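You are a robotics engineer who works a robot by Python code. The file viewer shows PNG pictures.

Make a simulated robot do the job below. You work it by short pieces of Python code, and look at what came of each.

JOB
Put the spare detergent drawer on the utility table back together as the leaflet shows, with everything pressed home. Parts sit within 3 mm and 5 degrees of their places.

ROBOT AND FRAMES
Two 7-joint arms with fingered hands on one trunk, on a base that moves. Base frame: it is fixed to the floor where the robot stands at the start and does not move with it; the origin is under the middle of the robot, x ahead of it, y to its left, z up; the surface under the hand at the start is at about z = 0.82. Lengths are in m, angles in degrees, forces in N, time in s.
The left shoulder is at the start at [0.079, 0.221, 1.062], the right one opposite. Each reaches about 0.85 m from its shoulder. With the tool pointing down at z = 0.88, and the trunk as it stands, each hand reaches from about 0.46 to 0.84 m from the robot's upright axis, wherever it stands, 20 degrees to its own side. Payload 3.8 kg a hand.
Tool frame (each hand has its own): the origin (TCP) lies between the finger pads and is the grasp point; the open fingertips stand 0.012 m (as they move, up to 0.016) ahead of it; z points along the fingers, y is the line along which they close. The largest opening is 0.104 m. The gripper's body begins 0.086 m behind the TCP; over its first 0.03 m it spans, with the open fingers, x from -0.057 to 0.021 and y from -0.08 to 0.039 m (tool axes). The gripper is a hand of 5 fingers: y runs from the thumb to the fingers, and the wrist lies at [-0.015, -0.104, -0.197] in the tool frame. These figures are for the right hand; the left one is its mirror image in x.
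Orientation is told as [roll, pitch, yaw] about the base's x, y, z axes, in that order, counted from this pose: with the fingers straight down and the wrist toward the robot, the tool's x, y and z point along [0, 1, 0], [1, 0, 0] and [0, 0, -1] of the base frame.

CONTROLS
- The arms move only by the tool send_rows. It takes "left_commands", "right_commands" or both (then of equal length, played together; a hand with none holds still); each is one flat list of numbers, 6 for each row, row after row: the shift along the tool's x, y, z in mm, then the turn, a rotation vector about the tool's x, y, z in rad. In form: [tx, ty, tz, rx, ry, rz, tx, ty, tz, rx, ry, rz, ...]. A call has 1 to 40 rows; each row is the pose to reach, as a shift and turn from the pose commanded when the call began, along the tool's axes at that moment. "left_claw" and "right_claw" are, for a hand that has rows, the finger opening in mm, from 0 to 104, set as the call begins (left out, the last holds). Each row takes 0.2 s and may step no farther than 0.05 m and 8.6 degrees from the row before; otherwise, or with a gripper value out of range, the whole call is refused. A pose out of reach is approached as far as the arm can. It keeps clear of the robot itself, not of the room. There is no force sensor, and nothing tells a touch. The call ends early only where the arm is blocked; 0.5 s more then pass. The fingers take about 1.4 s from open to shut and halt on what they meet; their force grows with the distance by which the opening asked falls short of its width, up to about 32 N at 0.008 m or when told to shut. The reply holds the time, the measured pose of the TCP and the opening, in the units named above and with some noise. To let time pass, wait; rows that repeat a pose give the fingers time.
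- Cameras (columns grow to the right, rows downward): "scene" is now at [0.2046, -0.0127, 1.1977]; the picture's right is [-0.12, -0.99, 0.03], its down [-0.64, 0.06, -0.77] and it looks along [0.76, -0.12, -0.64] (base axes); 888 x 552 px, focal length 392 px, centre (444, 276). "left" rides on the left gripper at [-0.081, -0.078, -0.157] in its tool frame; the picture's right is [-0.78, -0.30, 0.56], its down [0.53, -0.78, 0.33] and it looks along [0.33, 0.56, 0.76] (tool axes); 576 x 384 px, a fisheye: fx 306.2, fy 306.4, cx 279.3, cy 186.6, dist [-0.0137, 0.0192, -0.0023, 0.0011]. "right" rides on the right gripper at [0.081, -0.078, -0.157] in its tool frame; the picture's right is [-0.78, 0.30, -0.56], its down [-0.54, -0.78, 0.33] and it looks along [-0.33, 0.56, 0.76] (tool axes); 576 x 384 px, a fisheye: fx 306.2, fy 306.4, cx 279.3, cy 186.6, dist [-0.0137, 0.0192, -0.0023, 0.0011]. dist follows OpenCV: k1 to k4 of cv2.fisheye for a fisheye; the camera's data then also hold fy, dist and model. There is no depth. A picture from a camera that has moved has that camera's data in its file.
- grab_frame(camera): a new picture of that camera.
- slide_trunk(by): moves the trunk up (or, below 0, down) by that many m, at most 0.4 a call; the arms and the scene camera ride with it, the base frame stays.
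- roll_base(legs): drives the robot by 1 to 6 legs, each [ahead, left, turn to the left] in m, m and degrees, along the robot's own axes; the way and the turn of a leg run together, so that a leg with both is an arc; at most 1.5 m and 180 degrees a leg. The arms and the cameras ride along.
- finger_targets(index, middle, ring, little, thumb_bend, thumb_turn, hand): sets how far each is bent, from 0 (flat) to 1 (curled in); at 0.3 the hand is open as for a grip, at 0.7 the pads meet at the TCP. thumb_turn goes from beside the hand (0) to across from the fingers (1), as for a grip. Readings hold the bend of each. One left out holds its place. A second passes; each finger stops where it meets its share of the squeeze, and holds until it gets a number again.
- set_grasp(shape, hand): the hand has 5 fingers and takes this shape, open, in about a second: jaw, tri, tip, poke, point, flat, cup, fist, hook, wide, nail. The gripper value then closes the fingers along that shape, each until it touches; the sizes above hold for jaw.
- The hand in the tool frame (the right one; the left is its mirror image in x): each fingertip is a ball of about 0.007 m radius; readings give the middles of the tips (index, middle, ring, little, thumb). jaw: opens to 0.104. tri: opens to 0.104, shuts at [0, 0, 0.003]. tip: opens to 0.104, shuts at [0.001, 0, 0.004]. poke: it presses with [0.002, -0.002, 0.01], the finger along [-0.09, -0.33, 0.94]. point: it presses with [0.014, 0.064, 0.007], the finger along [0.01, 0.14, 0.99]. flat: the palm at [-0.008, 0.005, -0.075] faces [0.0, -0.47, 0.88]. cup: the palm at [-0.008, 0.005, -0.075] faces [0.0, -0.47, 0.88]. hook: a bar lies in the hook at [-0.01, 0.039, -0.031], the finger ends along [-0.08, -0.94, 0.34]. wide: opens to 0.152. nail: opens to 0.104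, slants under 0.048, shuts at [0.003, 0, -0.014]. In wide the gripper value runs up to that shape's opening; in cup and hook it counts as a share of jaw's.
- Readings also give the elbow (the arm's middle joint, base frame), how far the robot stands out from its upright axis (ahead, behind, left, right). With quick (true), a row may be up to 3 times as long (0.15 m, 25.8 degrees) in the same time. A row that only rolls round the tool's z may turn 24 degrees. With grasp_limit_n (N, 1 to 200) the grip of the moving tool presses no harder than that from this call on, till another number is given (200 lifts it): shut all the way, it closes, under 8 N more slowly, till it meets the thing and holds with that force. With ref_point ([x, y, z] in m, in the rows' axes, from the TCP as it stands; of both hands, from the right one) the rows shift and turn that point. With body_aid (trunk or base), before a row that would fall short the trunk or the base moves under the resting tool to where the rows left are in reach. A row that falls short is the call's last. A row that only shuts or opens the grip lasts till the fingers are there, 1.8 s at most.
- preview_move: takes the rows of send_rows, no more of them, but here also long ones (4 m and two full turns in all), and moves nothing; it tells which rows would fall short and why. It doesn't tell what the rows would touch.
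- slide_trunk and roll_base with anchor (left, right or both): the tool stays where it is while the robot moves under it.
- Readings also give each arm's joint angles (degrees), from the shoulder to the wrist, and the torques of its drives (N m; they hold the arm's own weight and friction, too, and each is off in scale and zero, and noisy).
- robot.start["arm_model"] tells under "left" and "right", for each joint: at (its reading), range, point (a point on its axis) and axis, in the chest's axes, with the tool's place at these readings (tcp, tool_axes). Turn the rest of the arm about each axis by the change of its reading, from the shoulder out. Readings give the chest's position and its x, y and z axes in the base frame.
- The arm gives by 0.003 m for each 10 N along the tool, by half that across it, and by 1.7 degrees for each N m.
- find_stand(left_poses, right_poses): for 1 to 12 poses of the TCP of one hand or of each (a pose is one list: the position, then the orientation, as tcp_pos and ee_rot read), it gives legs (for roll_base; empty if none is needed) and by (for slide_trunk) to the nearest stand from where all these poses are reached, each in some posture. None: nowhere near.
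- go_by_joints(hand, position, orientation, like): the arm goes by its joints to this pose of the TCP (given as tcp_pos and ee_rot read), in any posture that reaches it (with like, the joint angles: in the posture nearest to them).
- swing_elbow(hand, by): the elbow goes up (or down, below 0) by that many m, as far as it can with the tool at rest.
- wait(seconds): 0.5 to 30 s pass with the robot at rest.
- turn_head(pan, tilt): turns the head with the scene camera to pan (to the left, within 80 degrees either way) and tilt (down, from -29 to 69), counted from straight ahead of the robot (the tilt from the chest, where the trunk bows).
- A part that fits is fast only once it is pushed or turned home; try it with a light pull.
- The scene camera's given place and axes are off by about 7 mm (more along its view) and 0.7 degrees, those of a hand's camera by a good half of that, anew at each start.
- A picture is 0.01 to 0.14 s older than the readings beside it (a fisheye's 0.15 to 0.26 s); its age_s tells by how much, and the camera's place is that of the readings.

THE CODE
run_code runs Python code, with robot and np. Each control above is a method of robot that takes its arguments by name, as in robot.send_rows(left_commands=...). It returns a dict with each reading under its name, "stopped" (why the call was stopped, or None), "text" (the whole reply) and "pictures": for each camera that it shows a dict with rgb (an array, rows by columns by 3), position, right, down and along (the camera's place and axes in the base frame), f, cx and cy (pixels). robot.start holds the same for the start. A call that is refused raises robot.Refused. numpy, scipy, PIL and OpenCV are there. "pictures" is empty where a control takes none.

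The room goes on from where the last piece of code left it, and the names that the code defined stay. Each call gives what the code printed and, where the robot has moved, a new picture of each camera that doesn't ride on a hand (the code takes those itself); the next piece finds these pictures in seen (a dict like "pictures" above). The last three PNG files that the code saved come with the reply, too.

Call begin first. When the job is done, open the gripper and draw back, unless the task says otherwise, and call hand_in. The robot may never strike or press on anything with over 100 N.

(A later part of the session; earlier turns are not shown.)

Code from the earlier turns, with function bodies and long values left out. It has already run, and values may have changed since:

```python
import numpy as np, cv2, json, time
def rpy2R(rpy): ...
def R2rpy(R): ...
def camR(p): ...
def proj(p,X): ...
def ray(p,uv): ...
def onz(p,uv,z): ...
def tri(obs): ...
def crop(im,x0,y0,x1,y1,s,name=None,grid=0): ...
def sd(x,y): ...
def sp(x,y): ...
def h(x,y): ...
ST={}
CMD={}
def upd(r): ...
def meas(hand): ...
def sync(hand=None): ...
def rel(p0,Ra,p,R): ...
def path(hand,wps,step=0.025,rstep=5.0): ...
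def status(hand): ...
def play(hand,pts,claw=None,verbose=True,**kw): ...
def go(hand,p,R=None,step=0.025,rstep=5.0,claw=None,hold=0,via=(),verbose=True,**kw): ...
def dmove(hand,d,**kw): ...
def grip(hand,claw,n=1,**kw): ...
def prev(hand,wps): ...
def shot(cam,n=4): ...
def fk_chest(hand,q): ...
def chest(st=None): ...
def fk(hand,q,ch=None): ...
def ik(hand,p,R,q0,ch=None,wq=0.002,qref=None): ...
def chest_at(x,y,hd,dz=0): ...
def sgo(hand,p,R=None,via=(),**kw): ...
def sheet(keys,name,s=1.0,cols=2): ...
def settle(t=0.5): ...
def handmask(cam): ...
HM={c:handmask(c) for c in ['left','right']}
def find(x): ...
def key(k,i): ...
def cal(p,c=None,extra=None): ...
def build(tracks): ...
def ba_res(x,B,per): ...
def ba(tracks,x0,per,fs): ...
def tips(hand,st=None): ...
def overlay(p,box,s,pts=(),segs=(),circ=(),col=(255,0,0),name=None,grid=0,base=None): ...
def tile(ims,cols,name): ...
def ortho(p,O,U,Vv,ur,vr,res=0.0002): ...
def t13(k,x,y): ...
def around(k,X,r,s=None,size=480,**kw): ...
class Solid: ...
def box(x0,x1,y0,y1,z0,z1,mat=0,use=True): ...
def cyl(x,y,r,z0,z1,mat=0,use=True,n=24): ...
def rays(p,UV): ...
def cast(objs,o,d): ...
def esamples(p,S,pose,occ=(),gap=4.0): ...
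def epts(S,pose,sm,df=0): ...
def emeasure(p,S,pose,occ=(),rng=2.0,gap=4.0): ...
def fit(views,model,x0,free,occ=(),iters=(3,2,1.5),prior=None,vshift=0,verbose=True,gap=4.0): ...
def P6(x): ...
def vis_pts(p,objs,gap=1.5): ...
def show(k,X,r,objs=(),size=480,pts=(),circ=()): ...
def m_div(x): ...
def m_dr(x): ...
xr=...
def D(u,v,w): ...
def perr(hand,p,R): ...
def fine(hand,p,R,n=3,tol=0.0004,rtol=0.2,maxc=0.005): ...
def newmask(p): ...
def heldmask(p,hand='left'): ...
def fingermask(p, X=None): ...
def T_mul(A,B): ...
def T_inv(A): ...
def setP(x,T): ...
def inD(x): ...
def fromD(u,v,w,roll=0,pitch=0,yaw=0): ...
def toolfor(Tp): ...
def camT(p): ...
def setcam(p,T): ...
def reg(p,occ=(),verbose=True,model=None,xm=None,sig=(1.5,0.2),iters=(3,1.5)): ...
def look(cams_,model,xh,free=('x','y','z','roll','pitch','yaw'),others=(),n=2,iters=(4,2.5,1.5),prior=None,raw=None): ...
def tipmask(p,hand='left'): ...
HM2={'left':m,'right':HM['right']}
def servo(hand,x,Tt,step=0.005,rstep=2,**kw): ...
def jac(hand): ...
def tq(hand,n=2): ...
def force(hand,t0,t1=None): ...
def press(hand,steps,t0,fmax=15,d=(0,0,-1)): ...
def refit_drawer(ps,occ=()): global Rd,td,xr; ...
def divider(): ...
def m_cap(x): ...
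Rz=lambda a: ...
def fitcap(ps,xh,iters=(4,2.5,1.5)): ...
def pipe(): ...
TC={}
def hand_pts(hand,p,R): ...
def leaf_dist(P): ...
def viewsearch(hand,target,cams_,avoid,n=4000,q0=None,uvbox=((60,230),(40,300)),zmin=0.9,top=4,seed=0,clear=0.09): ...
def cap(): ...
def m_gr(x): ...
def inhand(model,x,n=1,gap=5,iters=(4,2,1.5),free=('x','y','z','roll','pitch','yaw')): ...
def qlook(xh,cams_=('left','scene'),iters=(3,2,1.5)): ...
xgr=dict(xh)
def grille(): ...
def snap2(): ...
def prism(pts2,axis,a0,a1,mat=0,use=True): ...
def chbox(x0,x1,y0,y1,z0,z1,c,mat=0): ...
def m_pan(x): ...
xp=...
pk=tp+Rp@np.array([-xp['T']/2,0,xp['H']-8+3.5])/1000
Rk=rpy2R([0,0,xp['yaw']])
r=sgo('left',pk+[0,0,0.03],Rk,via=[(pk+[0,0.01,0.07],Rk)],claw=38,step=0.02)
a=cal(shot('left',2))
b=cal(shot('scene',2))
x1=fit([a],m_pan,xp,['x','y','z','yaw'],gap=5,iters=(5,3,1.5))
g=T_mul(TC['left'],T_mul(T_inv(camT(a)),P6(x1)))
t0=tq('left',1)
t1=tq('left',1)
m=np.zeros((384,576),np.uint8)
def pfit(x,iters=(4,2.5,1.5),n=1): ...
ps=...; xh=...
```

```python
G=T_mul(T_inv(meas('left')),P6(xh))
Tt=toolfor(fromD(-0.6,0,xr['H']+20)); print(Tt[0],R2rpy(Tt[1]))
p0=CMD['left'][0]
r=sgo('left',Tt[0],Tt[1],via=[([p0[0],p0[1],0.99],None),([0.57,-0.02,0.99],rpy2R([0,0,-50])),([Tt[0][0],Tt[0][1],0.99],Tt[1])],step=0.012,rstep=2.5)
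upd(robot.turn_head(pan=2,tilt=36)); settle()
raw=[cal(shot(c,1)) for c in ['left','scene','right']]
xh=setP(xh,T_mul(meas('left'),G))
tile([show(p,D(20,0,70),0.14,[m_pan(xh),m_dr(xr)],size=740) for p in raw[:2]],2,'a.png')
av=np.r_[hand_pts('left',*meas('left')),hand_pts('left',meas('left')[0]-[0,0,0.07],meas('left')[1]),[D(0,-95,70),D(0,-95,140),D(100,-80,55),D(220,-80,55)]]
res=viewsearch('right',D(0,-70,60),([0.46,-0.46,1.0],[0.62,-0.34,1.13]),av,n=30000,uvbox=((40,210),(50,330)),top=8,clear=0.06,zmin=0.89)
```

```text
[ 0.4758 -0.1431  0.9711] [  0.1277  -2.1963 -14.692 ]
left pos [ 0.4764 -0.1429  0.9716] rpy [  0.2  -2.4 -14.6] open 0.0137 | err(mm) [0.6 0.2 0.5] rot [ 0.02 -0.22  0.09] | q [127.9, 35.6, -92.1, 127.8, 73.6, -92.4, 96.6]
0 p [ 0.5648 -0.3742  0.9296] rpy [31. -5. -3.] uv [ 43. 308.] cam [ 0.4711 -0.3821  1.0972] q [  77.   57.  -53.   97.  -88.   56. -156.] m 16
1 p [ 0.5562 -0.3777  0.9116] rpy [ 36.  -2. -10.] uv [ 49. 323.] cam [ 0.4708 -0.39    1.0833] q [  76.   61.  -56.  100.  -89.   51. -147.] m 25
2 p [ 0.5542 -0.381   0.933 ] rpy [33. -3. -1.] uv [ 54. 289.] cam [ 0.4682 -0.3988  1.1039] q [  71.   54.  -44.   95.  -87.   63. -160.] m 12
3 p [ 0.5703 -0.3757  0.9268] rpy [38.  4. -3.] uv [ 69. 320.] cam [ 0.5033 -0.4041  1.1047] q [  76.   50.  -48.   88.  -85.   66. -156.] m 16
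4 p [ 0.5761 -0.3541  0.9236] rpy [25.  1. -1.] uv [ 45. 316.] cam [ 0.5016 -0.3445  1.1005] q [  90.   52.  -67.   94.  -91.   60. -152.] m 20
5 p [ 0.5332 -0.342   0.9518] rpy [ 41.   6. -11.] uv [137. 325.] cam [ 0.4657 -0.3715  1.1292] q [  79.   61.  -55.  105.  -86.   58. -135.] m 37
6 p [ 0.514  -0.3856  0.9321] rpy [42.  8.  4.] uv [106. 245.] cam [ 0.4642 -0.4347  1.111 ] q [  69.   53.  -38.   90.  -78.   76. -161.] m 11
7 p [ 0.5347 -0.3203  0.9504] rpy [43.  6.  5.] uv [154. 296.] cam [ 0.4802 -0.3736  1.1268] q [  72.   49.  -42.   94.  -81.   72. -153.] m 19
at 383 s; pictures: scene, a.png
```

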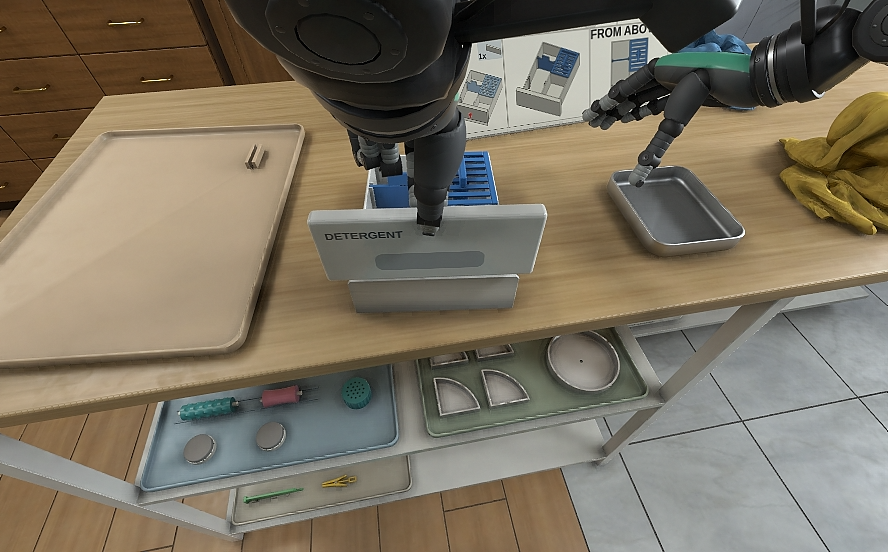

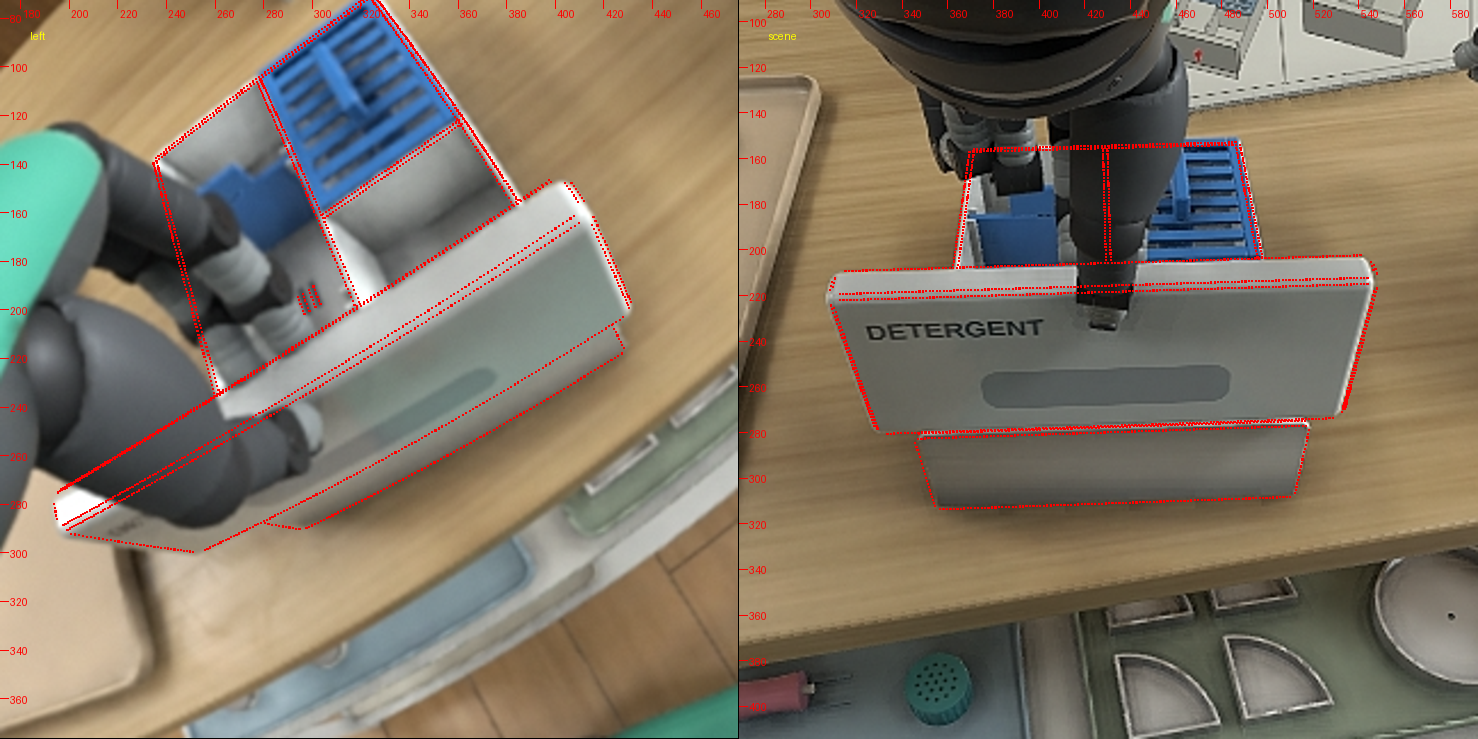

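```python
res=viewsearch('right',D(0,-50,65),([0.52,-0.44,1.02],[0.60,-0.32,1.13]),av,n=60000,uvbox=((70,210),(50,290)),top=8,clear=0.06,zmin=0.89)
```

```text
0 p [ 0.5533 -0.3681  0.9376] rpy [43. 15.  1.] uv [ 99. 283.] cam [ 0.522  -0.4167  1.1208] q [  81.   47.  -50.   80.  -78.   77. -154.] m 18
1 p [ 0.5578 -0.3247  0.9447] rpy [46. 10.  9.] uv [131. 287.] cam [ 0.5205 -0.3864  1.1228] q [  77.   41.  -45.   81.  -79.   79. -159.] m 13
2 p [ 0.542  -0.3474  0.9341] rpy [42. 18.  2.] uv [115. 274.] cam [ 0.5215 -0.3936  1.1195] q [  83.   48.  -55.   84.  -77.   77. -151.] m 21
3 p [ 0.5544 -0.3744  0.9379] rpy [30. 27. -7.] uv [ 82. 280.] cam [ 0.5644 -0.3852  1.1295] q [ 102.   44.  -77.   74.  -75.   82. -146.] m 26
4 p [ 0.5587 -0.3382  0.9418] rpy [47. 24.  4.] uv [137. 287.] cam [ 0.5587 -0.3961  1.125 ] q [  89.   41.  -60.   73.  -72.   82. -151.] m 21
5 p [ 0.5445 -0.3175  0.9372] rpy [31. 25. 10.] uv [121. 243.] cam [ 0.5515 -0.3283  1.1289] q [ 100.   39.  -73.   75.  -74.   85. -157.] m 15
6 p [ 0.5693 -0.3211  0.9383] rpy [36. 27.  7.] uv [123. 278.] cam [ 0.5841 -0.3456  1.1283] q [ 100.   34.  -73.   66.  -72.   86. -155.] m 17
7 p [ 0.5493 -0.3299  0.9451] rpy [45. 28.  7.] uv [145. 266.] cam [ 0.5652 -0.3804  1.1297] q [  94.   40.  -66.   70.  -69.   85. -152.] m 20
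at 383 s; pictures: none, as the robot has not moved
```

```python
r=sgo('right',[0.555,-0.34,0.945],[46,26,4],step=0.015,rstep=3); settle()
def m_full(x):
    S,T=m_dr(x); Sg,_=m_gr(xgr)
    return S,T
def plook(xh,cams_=('left','scene','right'),iters=(4,2.5,1.5),n=2,redo=False,free=('x','y','z','roll','pitch','yaw')):
    raw=[cal(shot(c,n)) for c in cams_]
    for p in raw: p['mask']=HM2['left'] if p['cam']=='left' else (tipmask(p)|(HM['right'] if p['cam']=='right' else 0)).astype(np.uint8)
    occ=[m_pan(xh),divider(),grille()]
    if redo: refit_drawer(raw,occ=occ)
    ps=[reg(p,occ) for p in raw]
    x=fit(ps,m_pan,xh,list(free),occ=[m_dr(xr),grille()],gap=4,iters=iters,vshift=0.15)
    T=T_mul(T_inv(P6(xr)),P6(x))
    print('in drawer frame',np.round(inD(x),2),'slot mouths L',np.round(T[0]*1000+T[1]@[2.1,85,0],1),'R',np.round(T[0]*1000+T[1]@[2.1,-85,0],1))
    return x,ps
xh,ps=plook(xh,redo=True)
tile([show(p,D(20,0,70),0.13,[m_pan(xh),m_dr(xr)],size=740) for p in ps]+[show(ps[2],D(0,-85,65),0.04,[],size=740)],2,'a.png')
```

```text
right pos [ 0.5538 -0.3383  0.9438] rpy [45.6 25.8  3.9] open 0.1036 | err(mm) [-1.2  1.7 -1.2] rot [-0.35 -0.22  0.07] | q [86.1, 39.3, -53.4, 72.8, -77.3, 87.1, -148.4]
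x=487.02(0.36) y=-147.72(0.23) yaw=-15.26(0.05)
  views n/med: [(120, 0.21), (77, 0.11), (214, 0.2)] shifts [[0.7, -0.4], [0.3, 0.4], [0.5, 0.0]]
reg left [ 1.56  0.61  1.07 -0.01 -0.32  0.03] 128 0.19
reg scene [-0.13 -0.1   0.27  0.04 -0.01 -0.12] 88 0.09
reg right [ 0.02  1.48 -0.03  0.2  -0.09  0.12] 275 0.22
x=485.77(0.12) y=-144.70(0.11) z=897.32(0.13) roll=0.15(0.06) pitch=-1.46(0.09) yaw=-15.35(0.05)
  views n/med: [(142, 0.26), (243, 0.31), (190, 0.44)] shifts [[0.4, 0.2], [-0.0, -0.3], [-0.3, -0.2]]
in drawer frame [-2.01  2.58 73.6   0.15 -1.46 -0.09] slot mouths L [ 0.2 87.6 73.9] R [ -0.  -82.4  73.4]
at 386 s; pictures: scene, a.png
```

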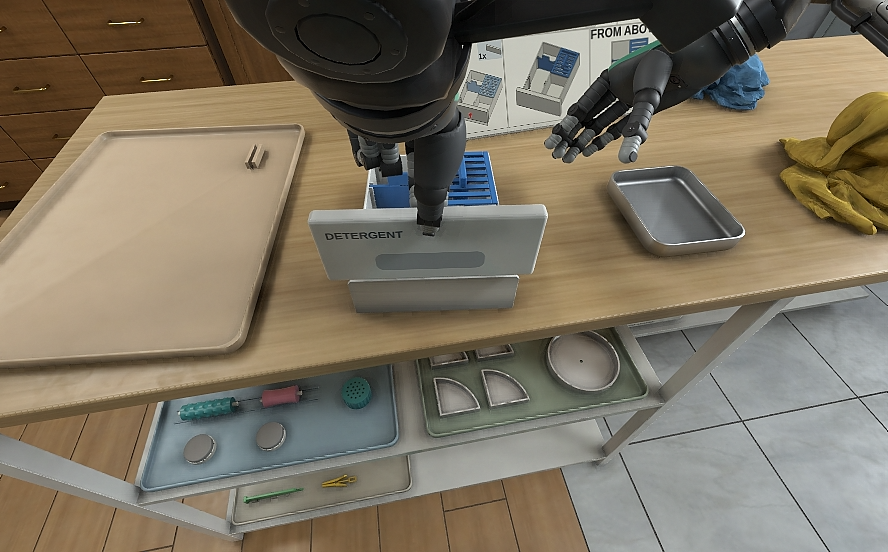

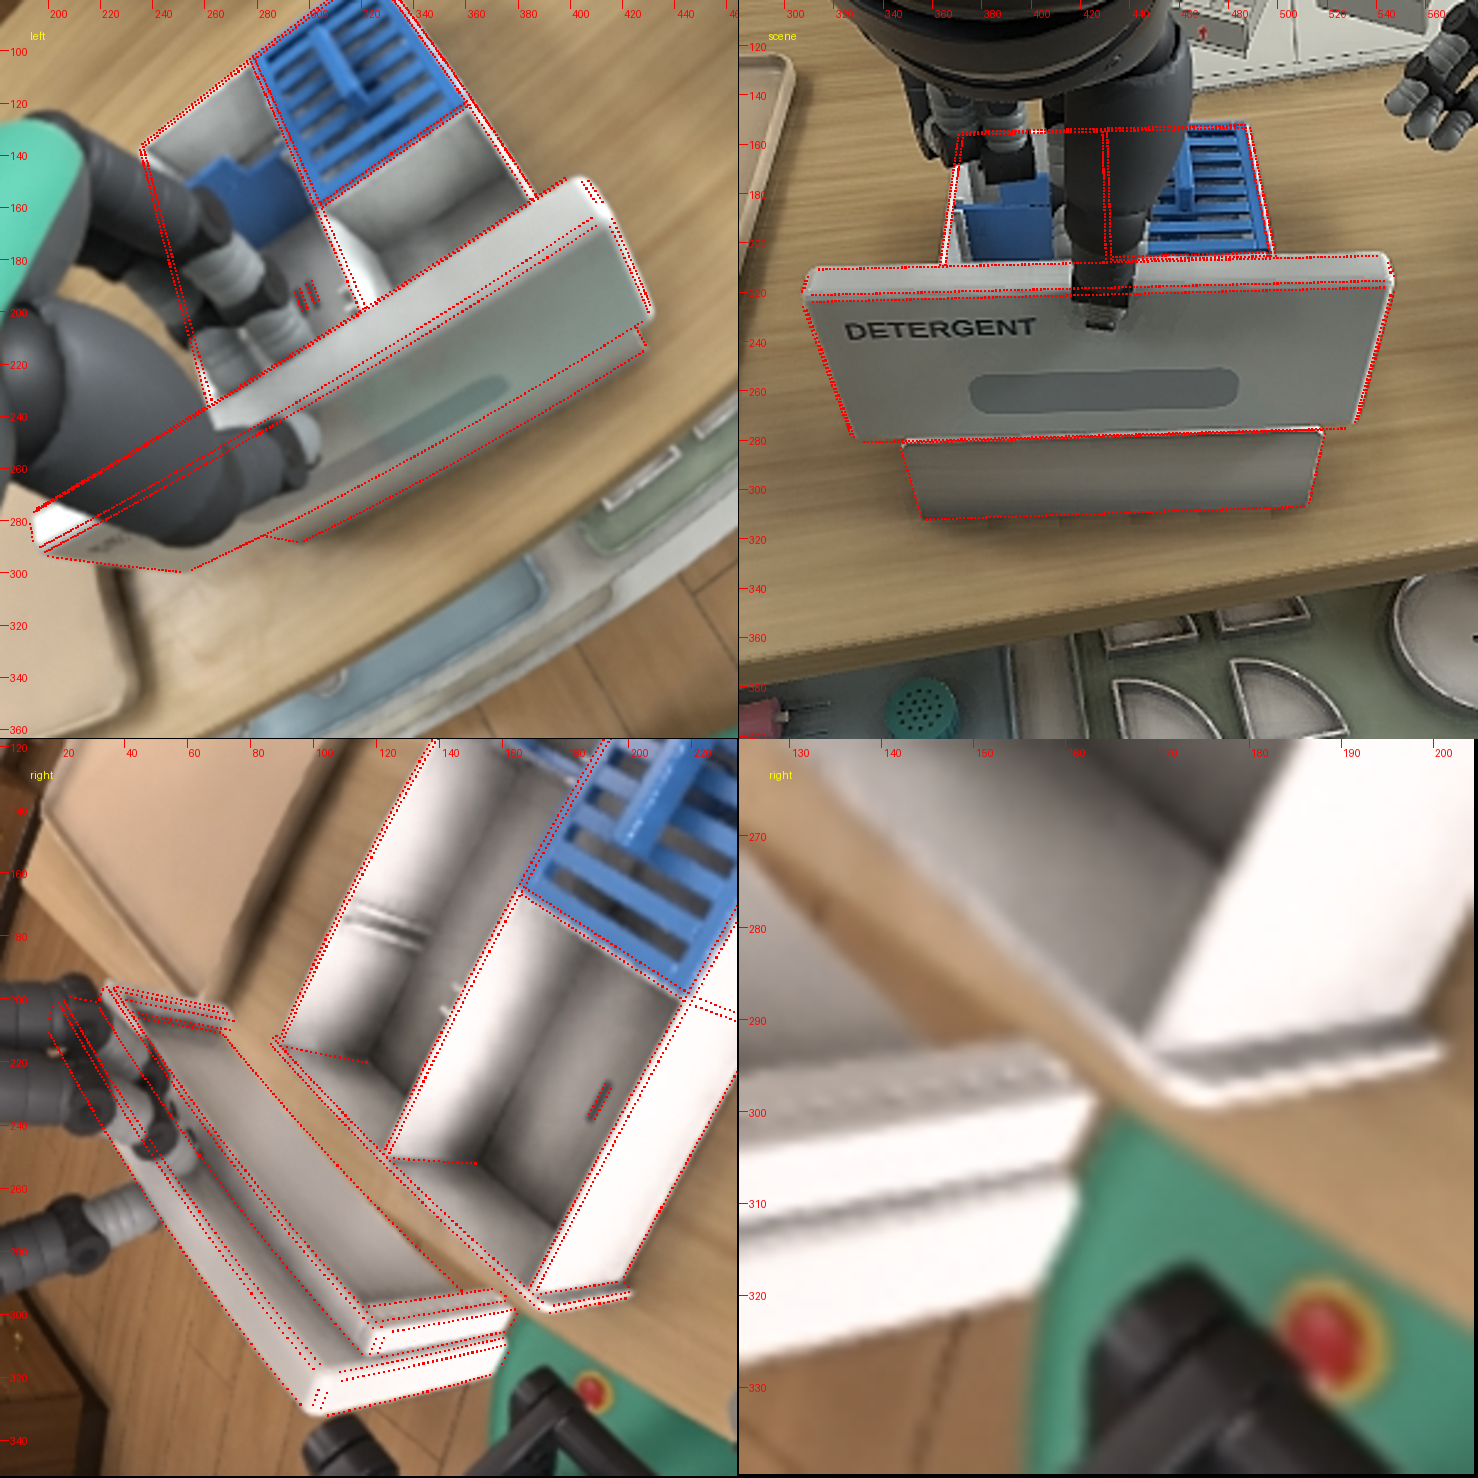

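```python
xh=servo('left',xh,fromD(-0.6,0,xr['H']+14),step=0.003)
xh=servo('left',xh,fromD(-0.6,0,xr['H']+5),step=0.002)
xh,ps=plook(xh,iters=(3,2,1.5))
objs=[m_pan(xh),m_dr(xr)]
tile([show(ps[2],D(0,85,62),0.03,objs,size=490),show(ps[2],D(0,-85,58),0.03,objs,size=490),show(ps[1],D(0,-85,55),0.03,objs,size=490),
      show(ps[2],D(0,85,62),0.03,[],size=490),show(ps[2],D(0,-85,58),0.03,[],size=490),show(ps[1],D(0,85,55),0.03,objs,size=490)],3,'a.png')
```

```text
left pos [ 0.4779 -0.1456  0.9657] rpy [ -0.2  -0.9 -14.6] open 0.0136 | err(mm) [-0.5  0.7  0.4] rot [-0.23 -0.11 -0.  ] | q [126.8, 35.5, -92.3, 126.8, 74.0, -91.6, 96.0]
left pos [ 0.4787 -0.1461  0.9563] rpy [ -0.2  -0.9 -14.7] open 0.0139 | err(mm) [0.3 0.2 0. ] rot [-0.23 -0.11 -0.1 ] | q [125.9, 35.3, -93.1, 127.2, 72.5, -91.2, 96.9]
reg left [-0.66 -0.61 -0.77  0.03 -0.    0.02] 150 0.08
reg scene [-0.6  -0.63 -0.14 -0.01  0.06 -0.08] 72 0.16
reg right [ 0.71  1.37  0.74  0.32 -0.17 -0.16] 267 0.34
x=486.01(0.12) y=-149.55(0.10) z=881.54(0.12) roll=-1.45(0.06) pitch=0.29(0.09) yaw=-14.62(0.04)
  views n/med: [(200, 0.52), (230, 0.3), (195, 0.42)] shifts [[-0.2, 0.2], [0.1, -0.2], [0.1, 0.2]]
in drawer frame [-0.49 -2.04 57.83 -1.45  0.29  0.64] slot mouths L [ 0.6 82.9 55.7] R [  2.6 -87.   60. ]
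at 390 s; pictures: scene, a.png
```

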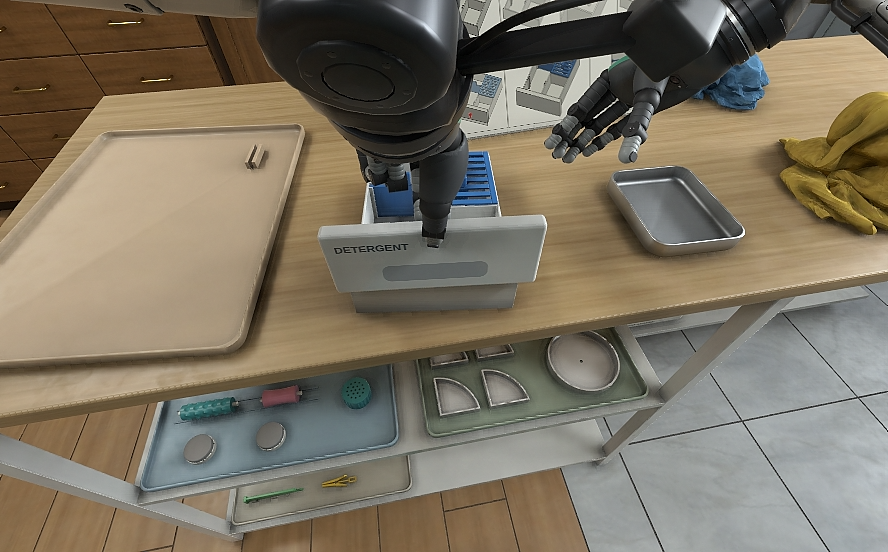

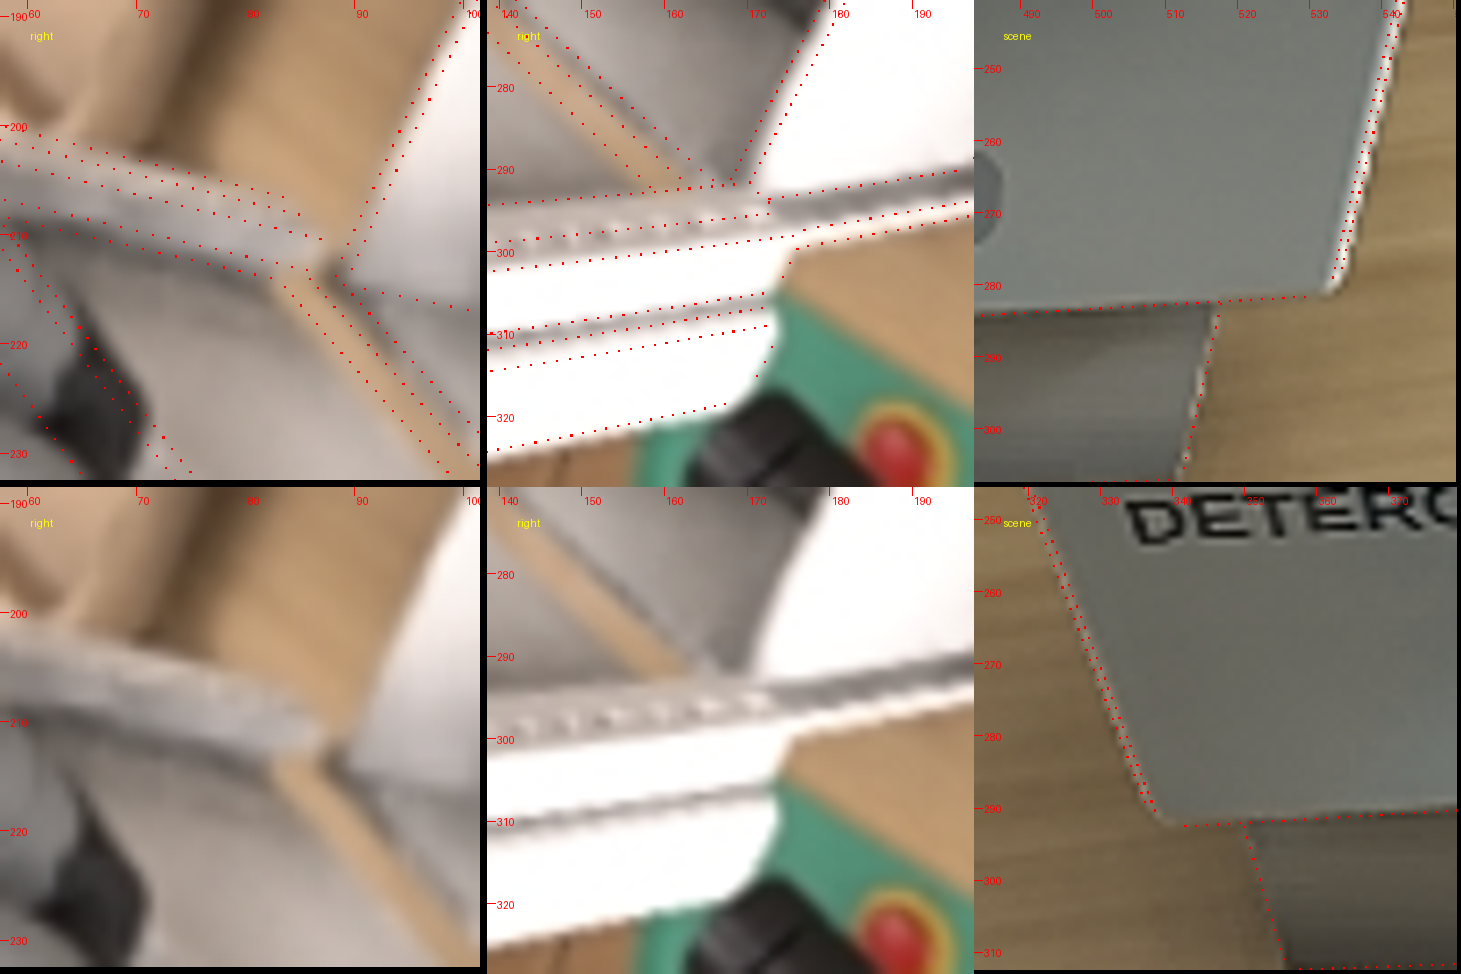

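```python
import io,contextlib
def pq(xh,cams_=('left','scene','right'),iters=(3,2,1.5),n=1,redo=False):
    f=io.StringIO()
    with contextlib.redirect_stdout(f): x,ps=plook(xh,cams_,iters,n,redo)
    L=f.getvalue().strip().split('\n'); print('t',ST['t'],L[-1],'|',L[-2].split('shifts')[0].strip()[12:],ST['left_opening'],ST['left_bend'])
    if redo: print('drawer',np.round([xr['x'],xr['y'],xr['yaw']],2))
    return x,ps
for i in range(3):
    settle(1.0); xh,ps=pq(xh)
```

```text
t 390.7 in drawer frame [ 0.26 -1.7  58.36 -1.23 -0.44 -0.79] slot mouths L [ 3.5 83.2 56.6] R [  1.2 -86.7  60.2] |  [(159, 0.42), (230, 0.19), (199, 0.51)] 0.0129 [0.66, 0.66, 1.0, 1.0, 0.65, 1.0]
t 391.7 in drawer frame [ 0.2  -2.76 57.93 -2.3  -0.92 -1.93] slot mouths L [ 5.2 82.1 54.6] R [ -0.6 -87.7  61.4] |  [(195, 0.45), (234, 0.38), (200, 0.3)] 0.0124 [0.66, 0.65, 1.0, 1.0, 0.65, 1.0]
t 392.7 in drawer frame [-0.21 -1.01 57.65 -0.76 -0.07 -0.21] slot mouths L [ 2.2 84.  56.5] R [  1.6 -86.   58.8] |  [(206, 0.56), (229, 0.24), (203, 0.32)] 0.0124 [0.66, 0.65, 1.0, 1.0, 0.65, 1.0]
at 393 s; pictures: scene
```

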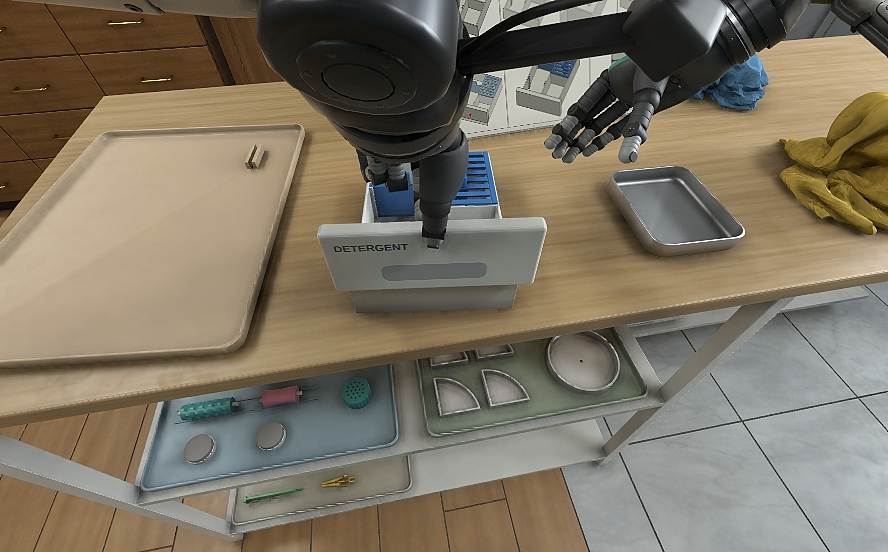

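```python
xm=setP(xh,fromD(-0.06,-1.9,57.9,-1.4,-0.3,-0.57))
xh=servo('left',xm,fromD(-0.7,0,57.5),step=0.002)
obs=[]
for i in range(3):
    xh,ps=pq(xh); obs.append(inD(xh))
    if i<2: settle(0.7)
print(np.mean(obs,0)); t0=np.array(ST['left_joint torques'])
```

```text
left pos [ 0.4786 -0.146   0.957 ] rpy [  1.4  -0.4 -14. ] open 0.0124 | err(mm) [0.5 0.2 1.1] rot [0.02 0.07 0.04] | q [126.2, 34.1, -93.2, 126.2, 73.5, -92.6, 96.6]
t 393.7 in drawer frame [-1.34  1.35 58.19  0.93 -0.03  0.58] slot mouths L [-0.1 86.4 59.6] R [  1.6 -83.6  56.8] |  [(204, 0.56), (231, 0.25), (189, 0.42)] 0.0124 [0.66, 0.65, 1.0, 1.0, 0.65, 1.0]
t 394.4 in drawer frame [-1.46  1.35 57.96  0.89  0.08  0.57] slot mouths L [-0.2 86.4 59.3] R [  1.5 -83.6  56.6] |  [(166, 0.5), (233, 0.27), (192, 0.45)] 0.0124 [0.66, 0.65, 1.0, 1.0, 0.65, 1.0]
t 395.1 in drawer frame [-1.3   1.35 58.1   0.87 -0.01  0.54] slot mouths L [ 0.  86.4 59.4] R [  1.6 -83.6  56.8] |  [(194, 0.52), (232, 0.27), (193, 0.46)] 0.0124 [0.66, 0.65, 1.0, 1.0, 0.65, 1.0]
[-1.3652  1.3503 58.0844  0.8974  0.014   0.5626]
at 395 s; pictures: scene
```

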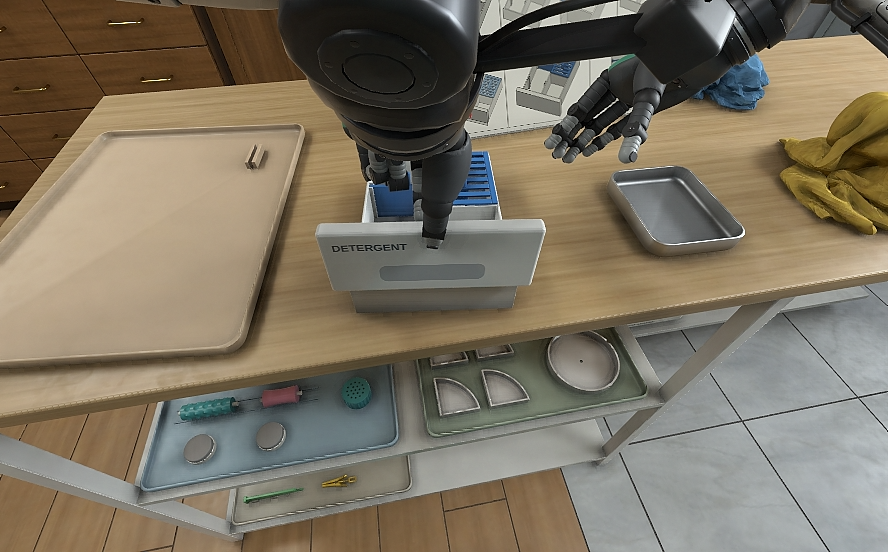

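```python
xm=setP(xh,fromD(*np.mean(obs,0)))
xh=servo('left',xm,fromD(-0.7,0,55.8),step=0.002)
xh,ps=pq(xh)
objs=[m_pan(xh),m_dr(xr)]
tile([show(ps[2],D(0,85,58),0.03,objs,size=490),show(ps[2],D(0,-85,55),0.03,objs,size=490),show(ps[1],D(0,-85,55),0.03,objs,size=490),
      show(ps[2],D(0,85,58),0.03,[],size=490),show(ps[2],D(0,-85,55),0.03,[],size=490),show(ps[1],D(0,85,55),0.03,objs,size=490)],3,'a.png')
```

```text
left pos [ 0.4779 -0.1464  0.9541] rpy [  0.5  -0.2 -14.5] open 0.0124 | err(mm) [-0.8  0.1  0.5] rot [0.07 0.26 0.1 ] | q [125.6, 34.7, -93.3, 126.6, 72.8, -91.6, 96.5]
t 396.2 in drawer frame [-0.58 -0.01 54.95  0.27 -0.09 -0.05] slot mouths L [ 1.6 85.  55.3] R [  1.4 -85.   54.6] |  [(172, 0.46), (229, 0.24), (185, 0.36)] 0.0124 [0.66, 0.65, 1.0, 1.0, 0.65, 1.0]
at 396 s; pictures: scene, a.png
```

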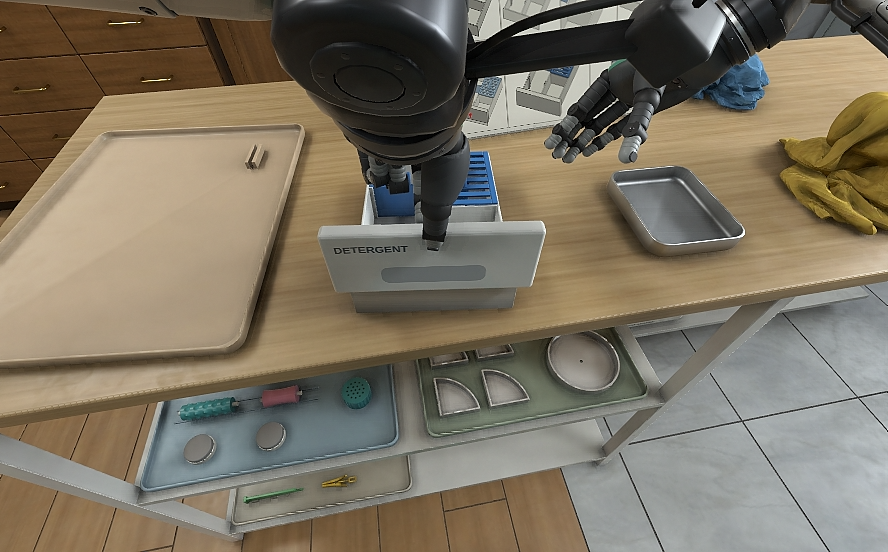

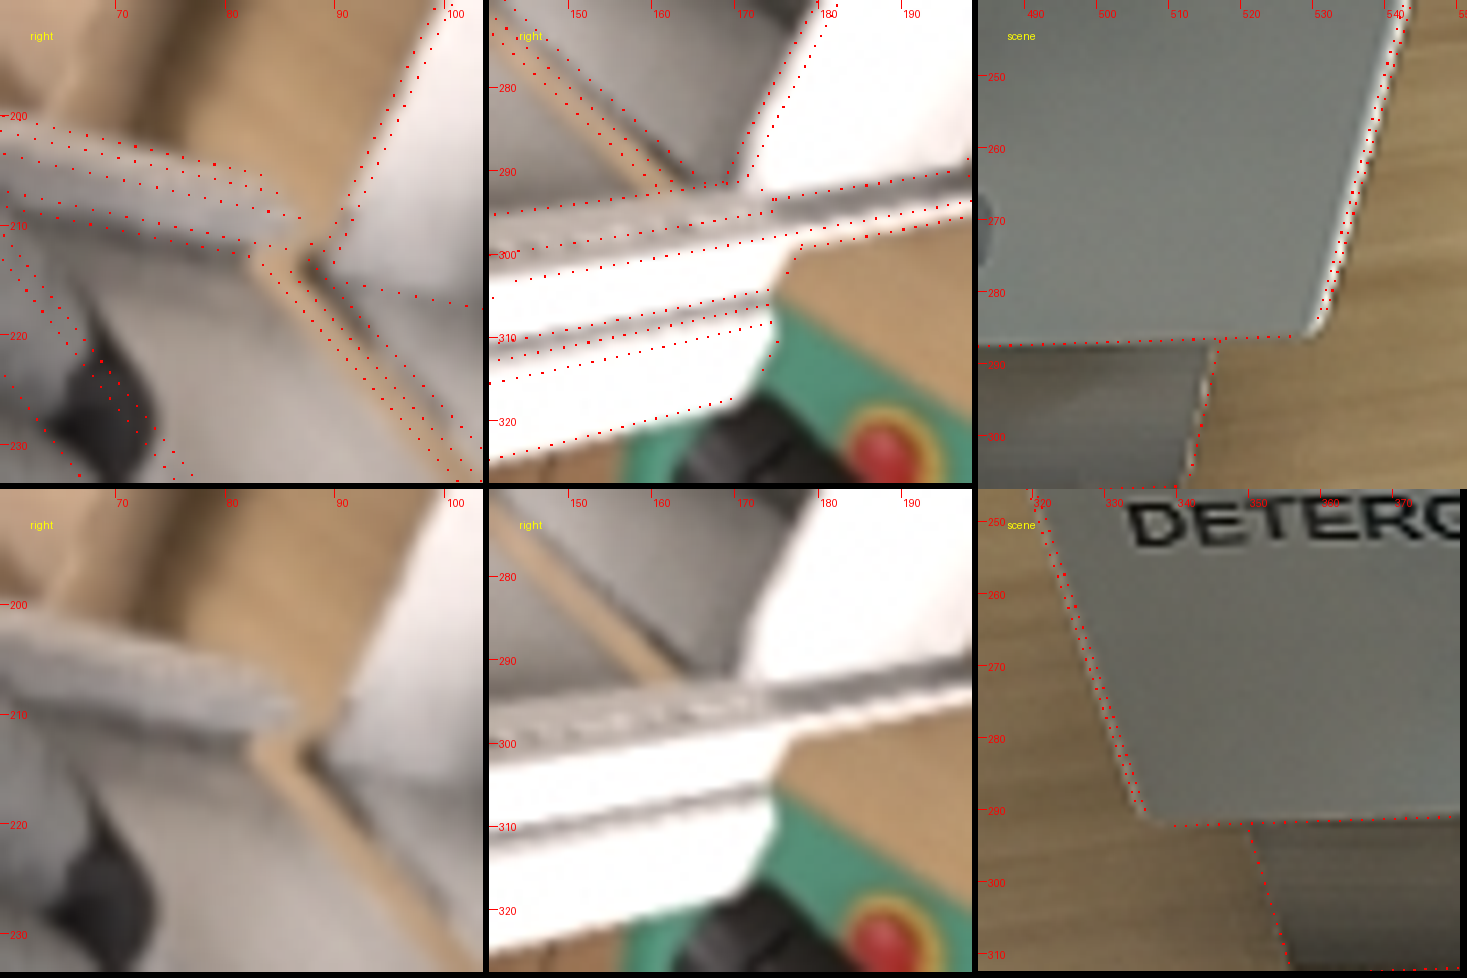

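```python
tot=press('left',[3.5,3.5],t0,fmax=3.5)
xh['z']-=tot
xh,ps=pq(xh,iters=(4,2,1.5),redo=True)
objs=[m_pan(xh),m_dr(xr)]
tile([show(ps[2],D(0,85,52),0.03,objs,size=490),show(ps[2],D(0,-85,50),0.03,objs,size=490),show(ps[1],D(0,0,55),0.11,objs,size=490),
      show(ps[2],D(0,85,52),0.03,[],size=490),show(ps[2],D(0,-85,50),0.03,[],size=490),show(ps[2],D(0,0,60),0.11,[],size=490)],3,'a.png')
```

```text
down 3.5 z 949.7 lag [ 1.1  0.9 -0.4] F [-0.2  0.1  0.2] tips z [3.9 3.5 2.6]
down 7.0 z 947.1 lag [0.5 0.8 0.5] F [ 0.7 -1.  -1.8] tips z [3.9 3.5 2.6]
t 398.8 in drawer frame [-0.25  0.54 48.33  0.02 -0.23  0.25] slot mouths L [ 1.5 85.5 48.4] R [  2.2 -84.5  48.3] |  [(213, 0.38), (229, 0.23), (153, 0.33)] 0.0124 [0.66, 0.65, 1.0, 1.0, 0.65, 1.0]
drawer [ 485.82 -147.78  -15.38]
at 399 s; pictures: scene, a.png
```

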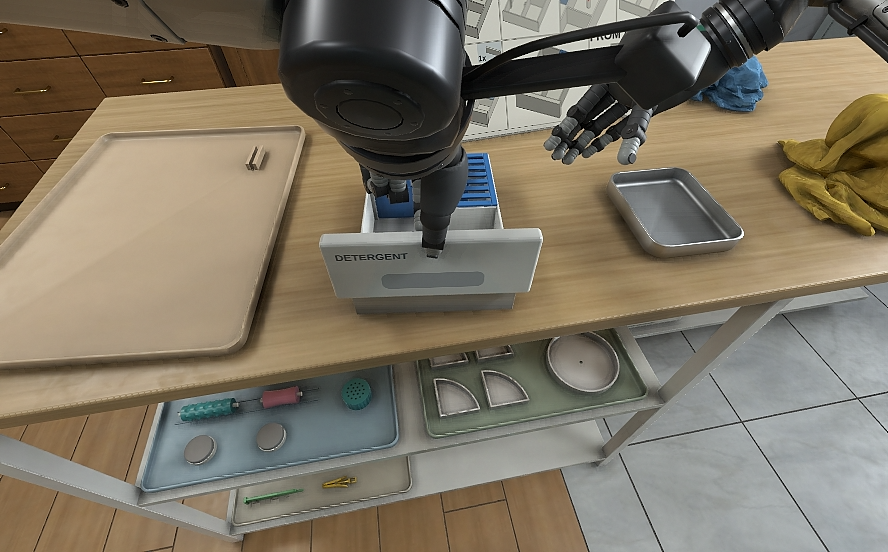

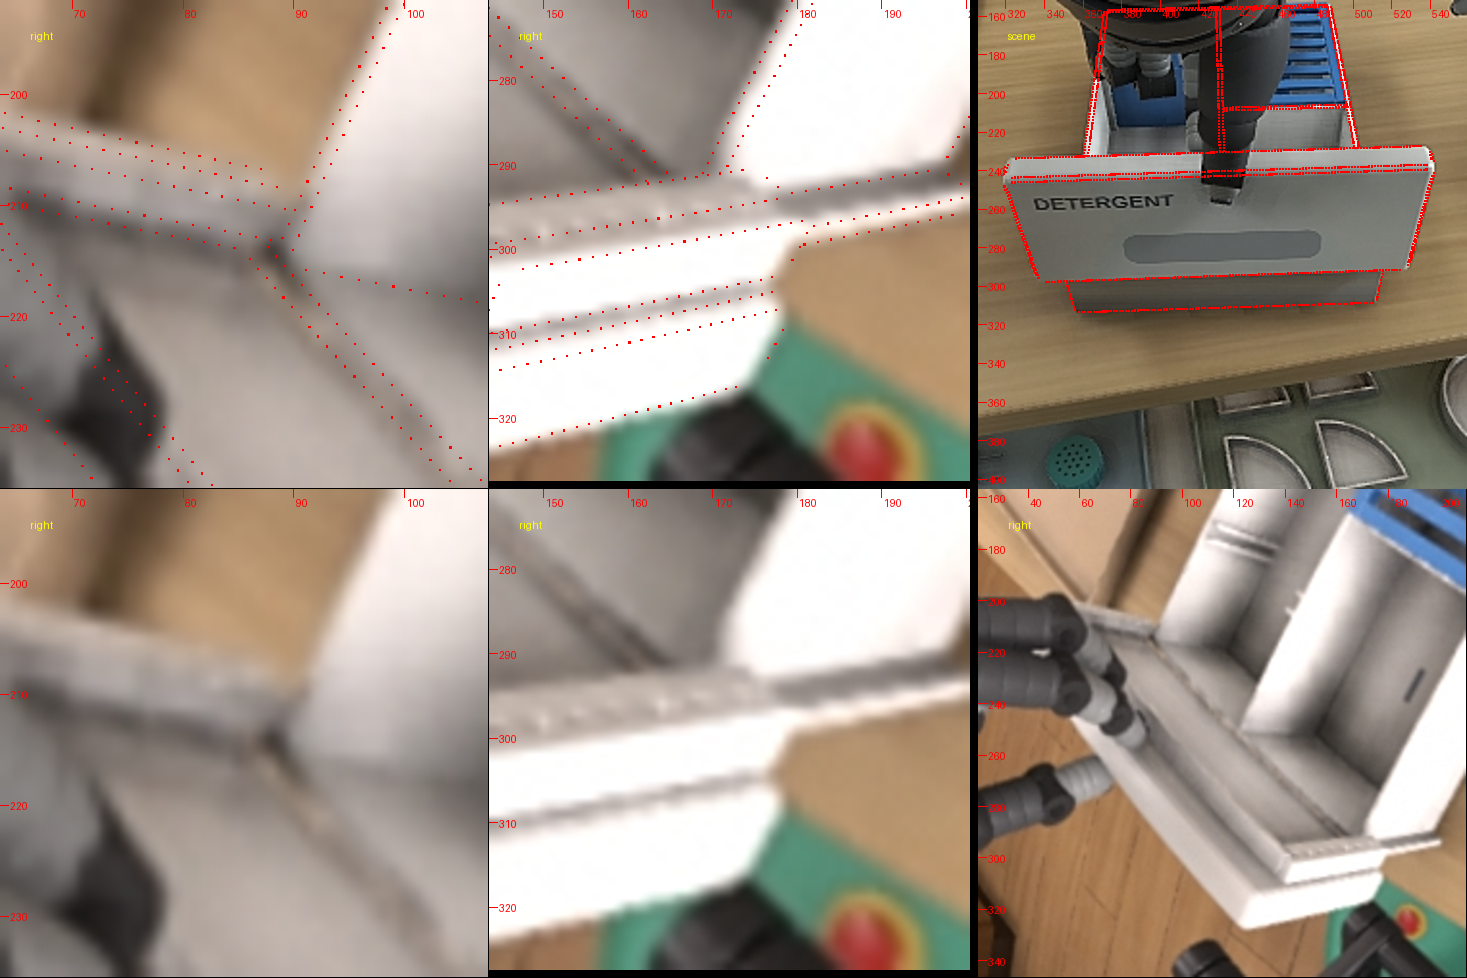

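```python
tot=press('left',[3,3,4,4],t0,fmax=5)
xh['z']-=tot
xh,ps=pq(xh,iters=(4,2,1.5),redo=True)
objs=[m_pan(xh),m_dr(xr)]
tile([show(ps[2],D(0,85,52),0.04,[],size=490),show(ps[2],D(0,-85,45),0.04,[],size=490),show(ps[2],D(0,0,55),0.11,objs,size=490)],3,'a.png')
```

```text
down 3.0 z 943.3 lag [-0.6 -0.3 -0.3] F [-0.7 -0.   0.2] tips z [3.9 3.5 2.6]
down 6.0 z 940.7 lag [-0.9  0.4  0.1] F [-0.4  0.2 -0. ] tips z [3.9 3.5 2.6]
down 10.0 z 936.6 lag [-1.7  1.5 -0. ] F [-1.  -0.   0.6] tips z [3.3 3.5 2.6]
down 14.0 z 932.7 lag [-1.   2.1  0.1] F [-0.5  0.2  0.7] tips z [3.8 4.4 2.7]
t 404.1 in drawer frame [-1.2   0.03 33.7  -0.72  0.08  0.12] slot mouths L [ 0.7 85.  32.6] R [  1.1 -85.   34.8] |  [(191, 0.45), (215, 0.27), (150, 0.33)] 0.0126 [0.66, 0.65, 1.0, 1.0, 0.65, 1.0]
drawer [ 486.82 -148.37  -15.26]
at 404 s; pictures: scene, a.png
```

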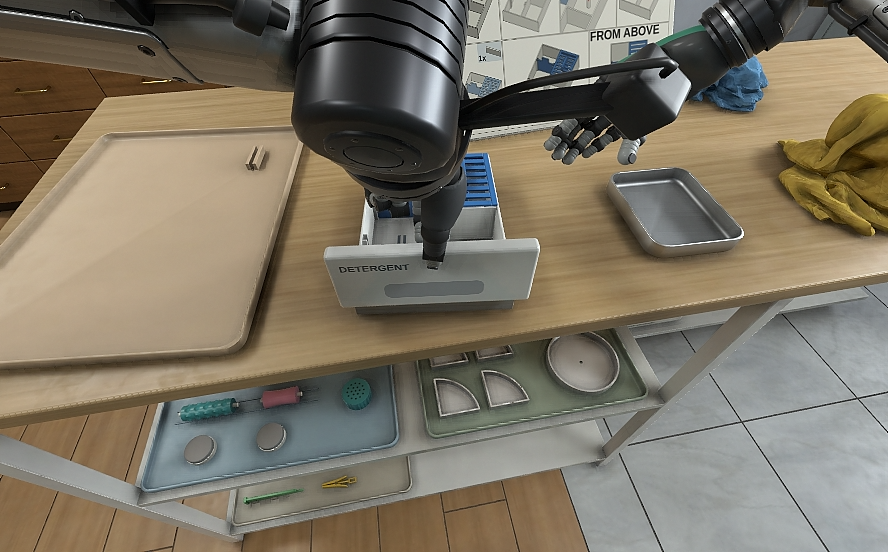

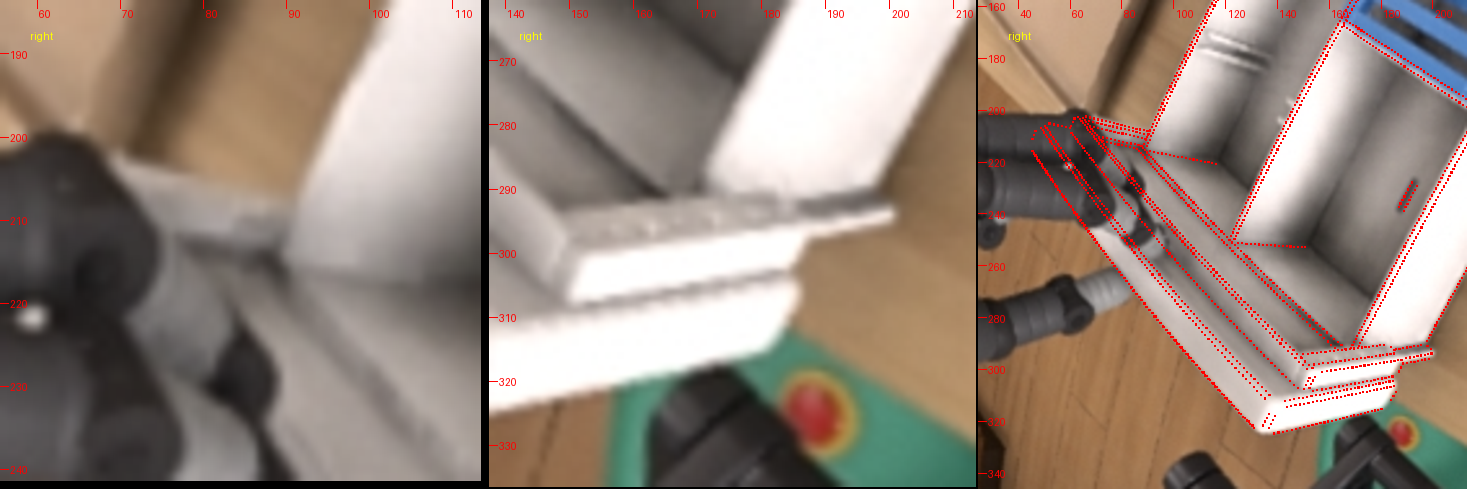

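```python
tot=press('left',[6,6,6,5,3,2,2,2,2,2,2],t0,fmax=6)
xh['z']-=tot-3
xh,ps=pq(xh,iters=(4,2,1.5),redo=True)
objs=[m_pan(xh),m_dr(xr)]
tile([show(ps[1],D(0,0,45),0.11,objs,size=740),show(ps[2],D(0,0,45),0.11,objs,size=740)],2,'a.png')
```

```text
down 6.0 z 927.7 lag [ 0.6 -0.4  1.1] F [-0.7 -0.1  0.7] tips z [3.8 4.  2.2]
down 12.0 z 920.8 lag [ 0.4 -0.1  0.2] F [-0.5  0.2  0.5] tips z [3.8 4.  2.9]
down 18.0 z 914.2 lag [ 0.8  0.  -0.4] F [-0.8  0.7  1.2] tips z [4.6 4.2 1.7]
down 23.0 z 909.0 lag [ 0.4  0.6 -0.6] F [-1.   0.5  1.2] tips z [4.  4.2 2.9]
down 26.0 z 907.0 lag [0.9 0.9 0.4] F [-1.2  0.6  1. ] tips z [4.2 3.9 2.9]
down 28.0 z 903.6 lag [ 0.5 -0.1 -1. ] F [-1.2  0.6  1.1] tips z [4.2 3.9 2.9]
down 30.0 z 903.7 lag [-0.5 -0.3  1.1] F [-0.9  0.7  1.4] tips z [4.2 3.9 2.9]
down 32.0 z 901.2 lag [1.1 1.  0.6] F [-0.9  0.6  1.4] tips z [4.2 3.8 2.9]
down 34.0 z 899.2 lag [0.5 2.5 0.6] F [-1.6  0.8  1.7] tips z [3.8 3.8 3. ]
down 36.0 z 897.5 lag [0.7 0.6 0.9] F [-0.7  1.1  0.2] tips z [4.2 3.8 3.1]
down 38.0 z 897.1 lag [0.6 0.7 2.5] F [-0.5  0.4 -2.2] tips z [4.1 3.8 3.1]
t 418.6 in drawer frame [ 1.61  0.26 -2.14  0.12 -0.43  0.16] slot mouths L [ 3.5 85.3 -1.9] R [  4.  -84.7  -2.3] |  [(226, 0.42), (234, 0.29), (122, 0.34)] 0.0115 [0.66, 0.66, 1.0, 1.0, 0.65, 1.0]
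drawer [ 485.93 -147.41  -15.35]
at 419 s; pictures: scene, a.png
```

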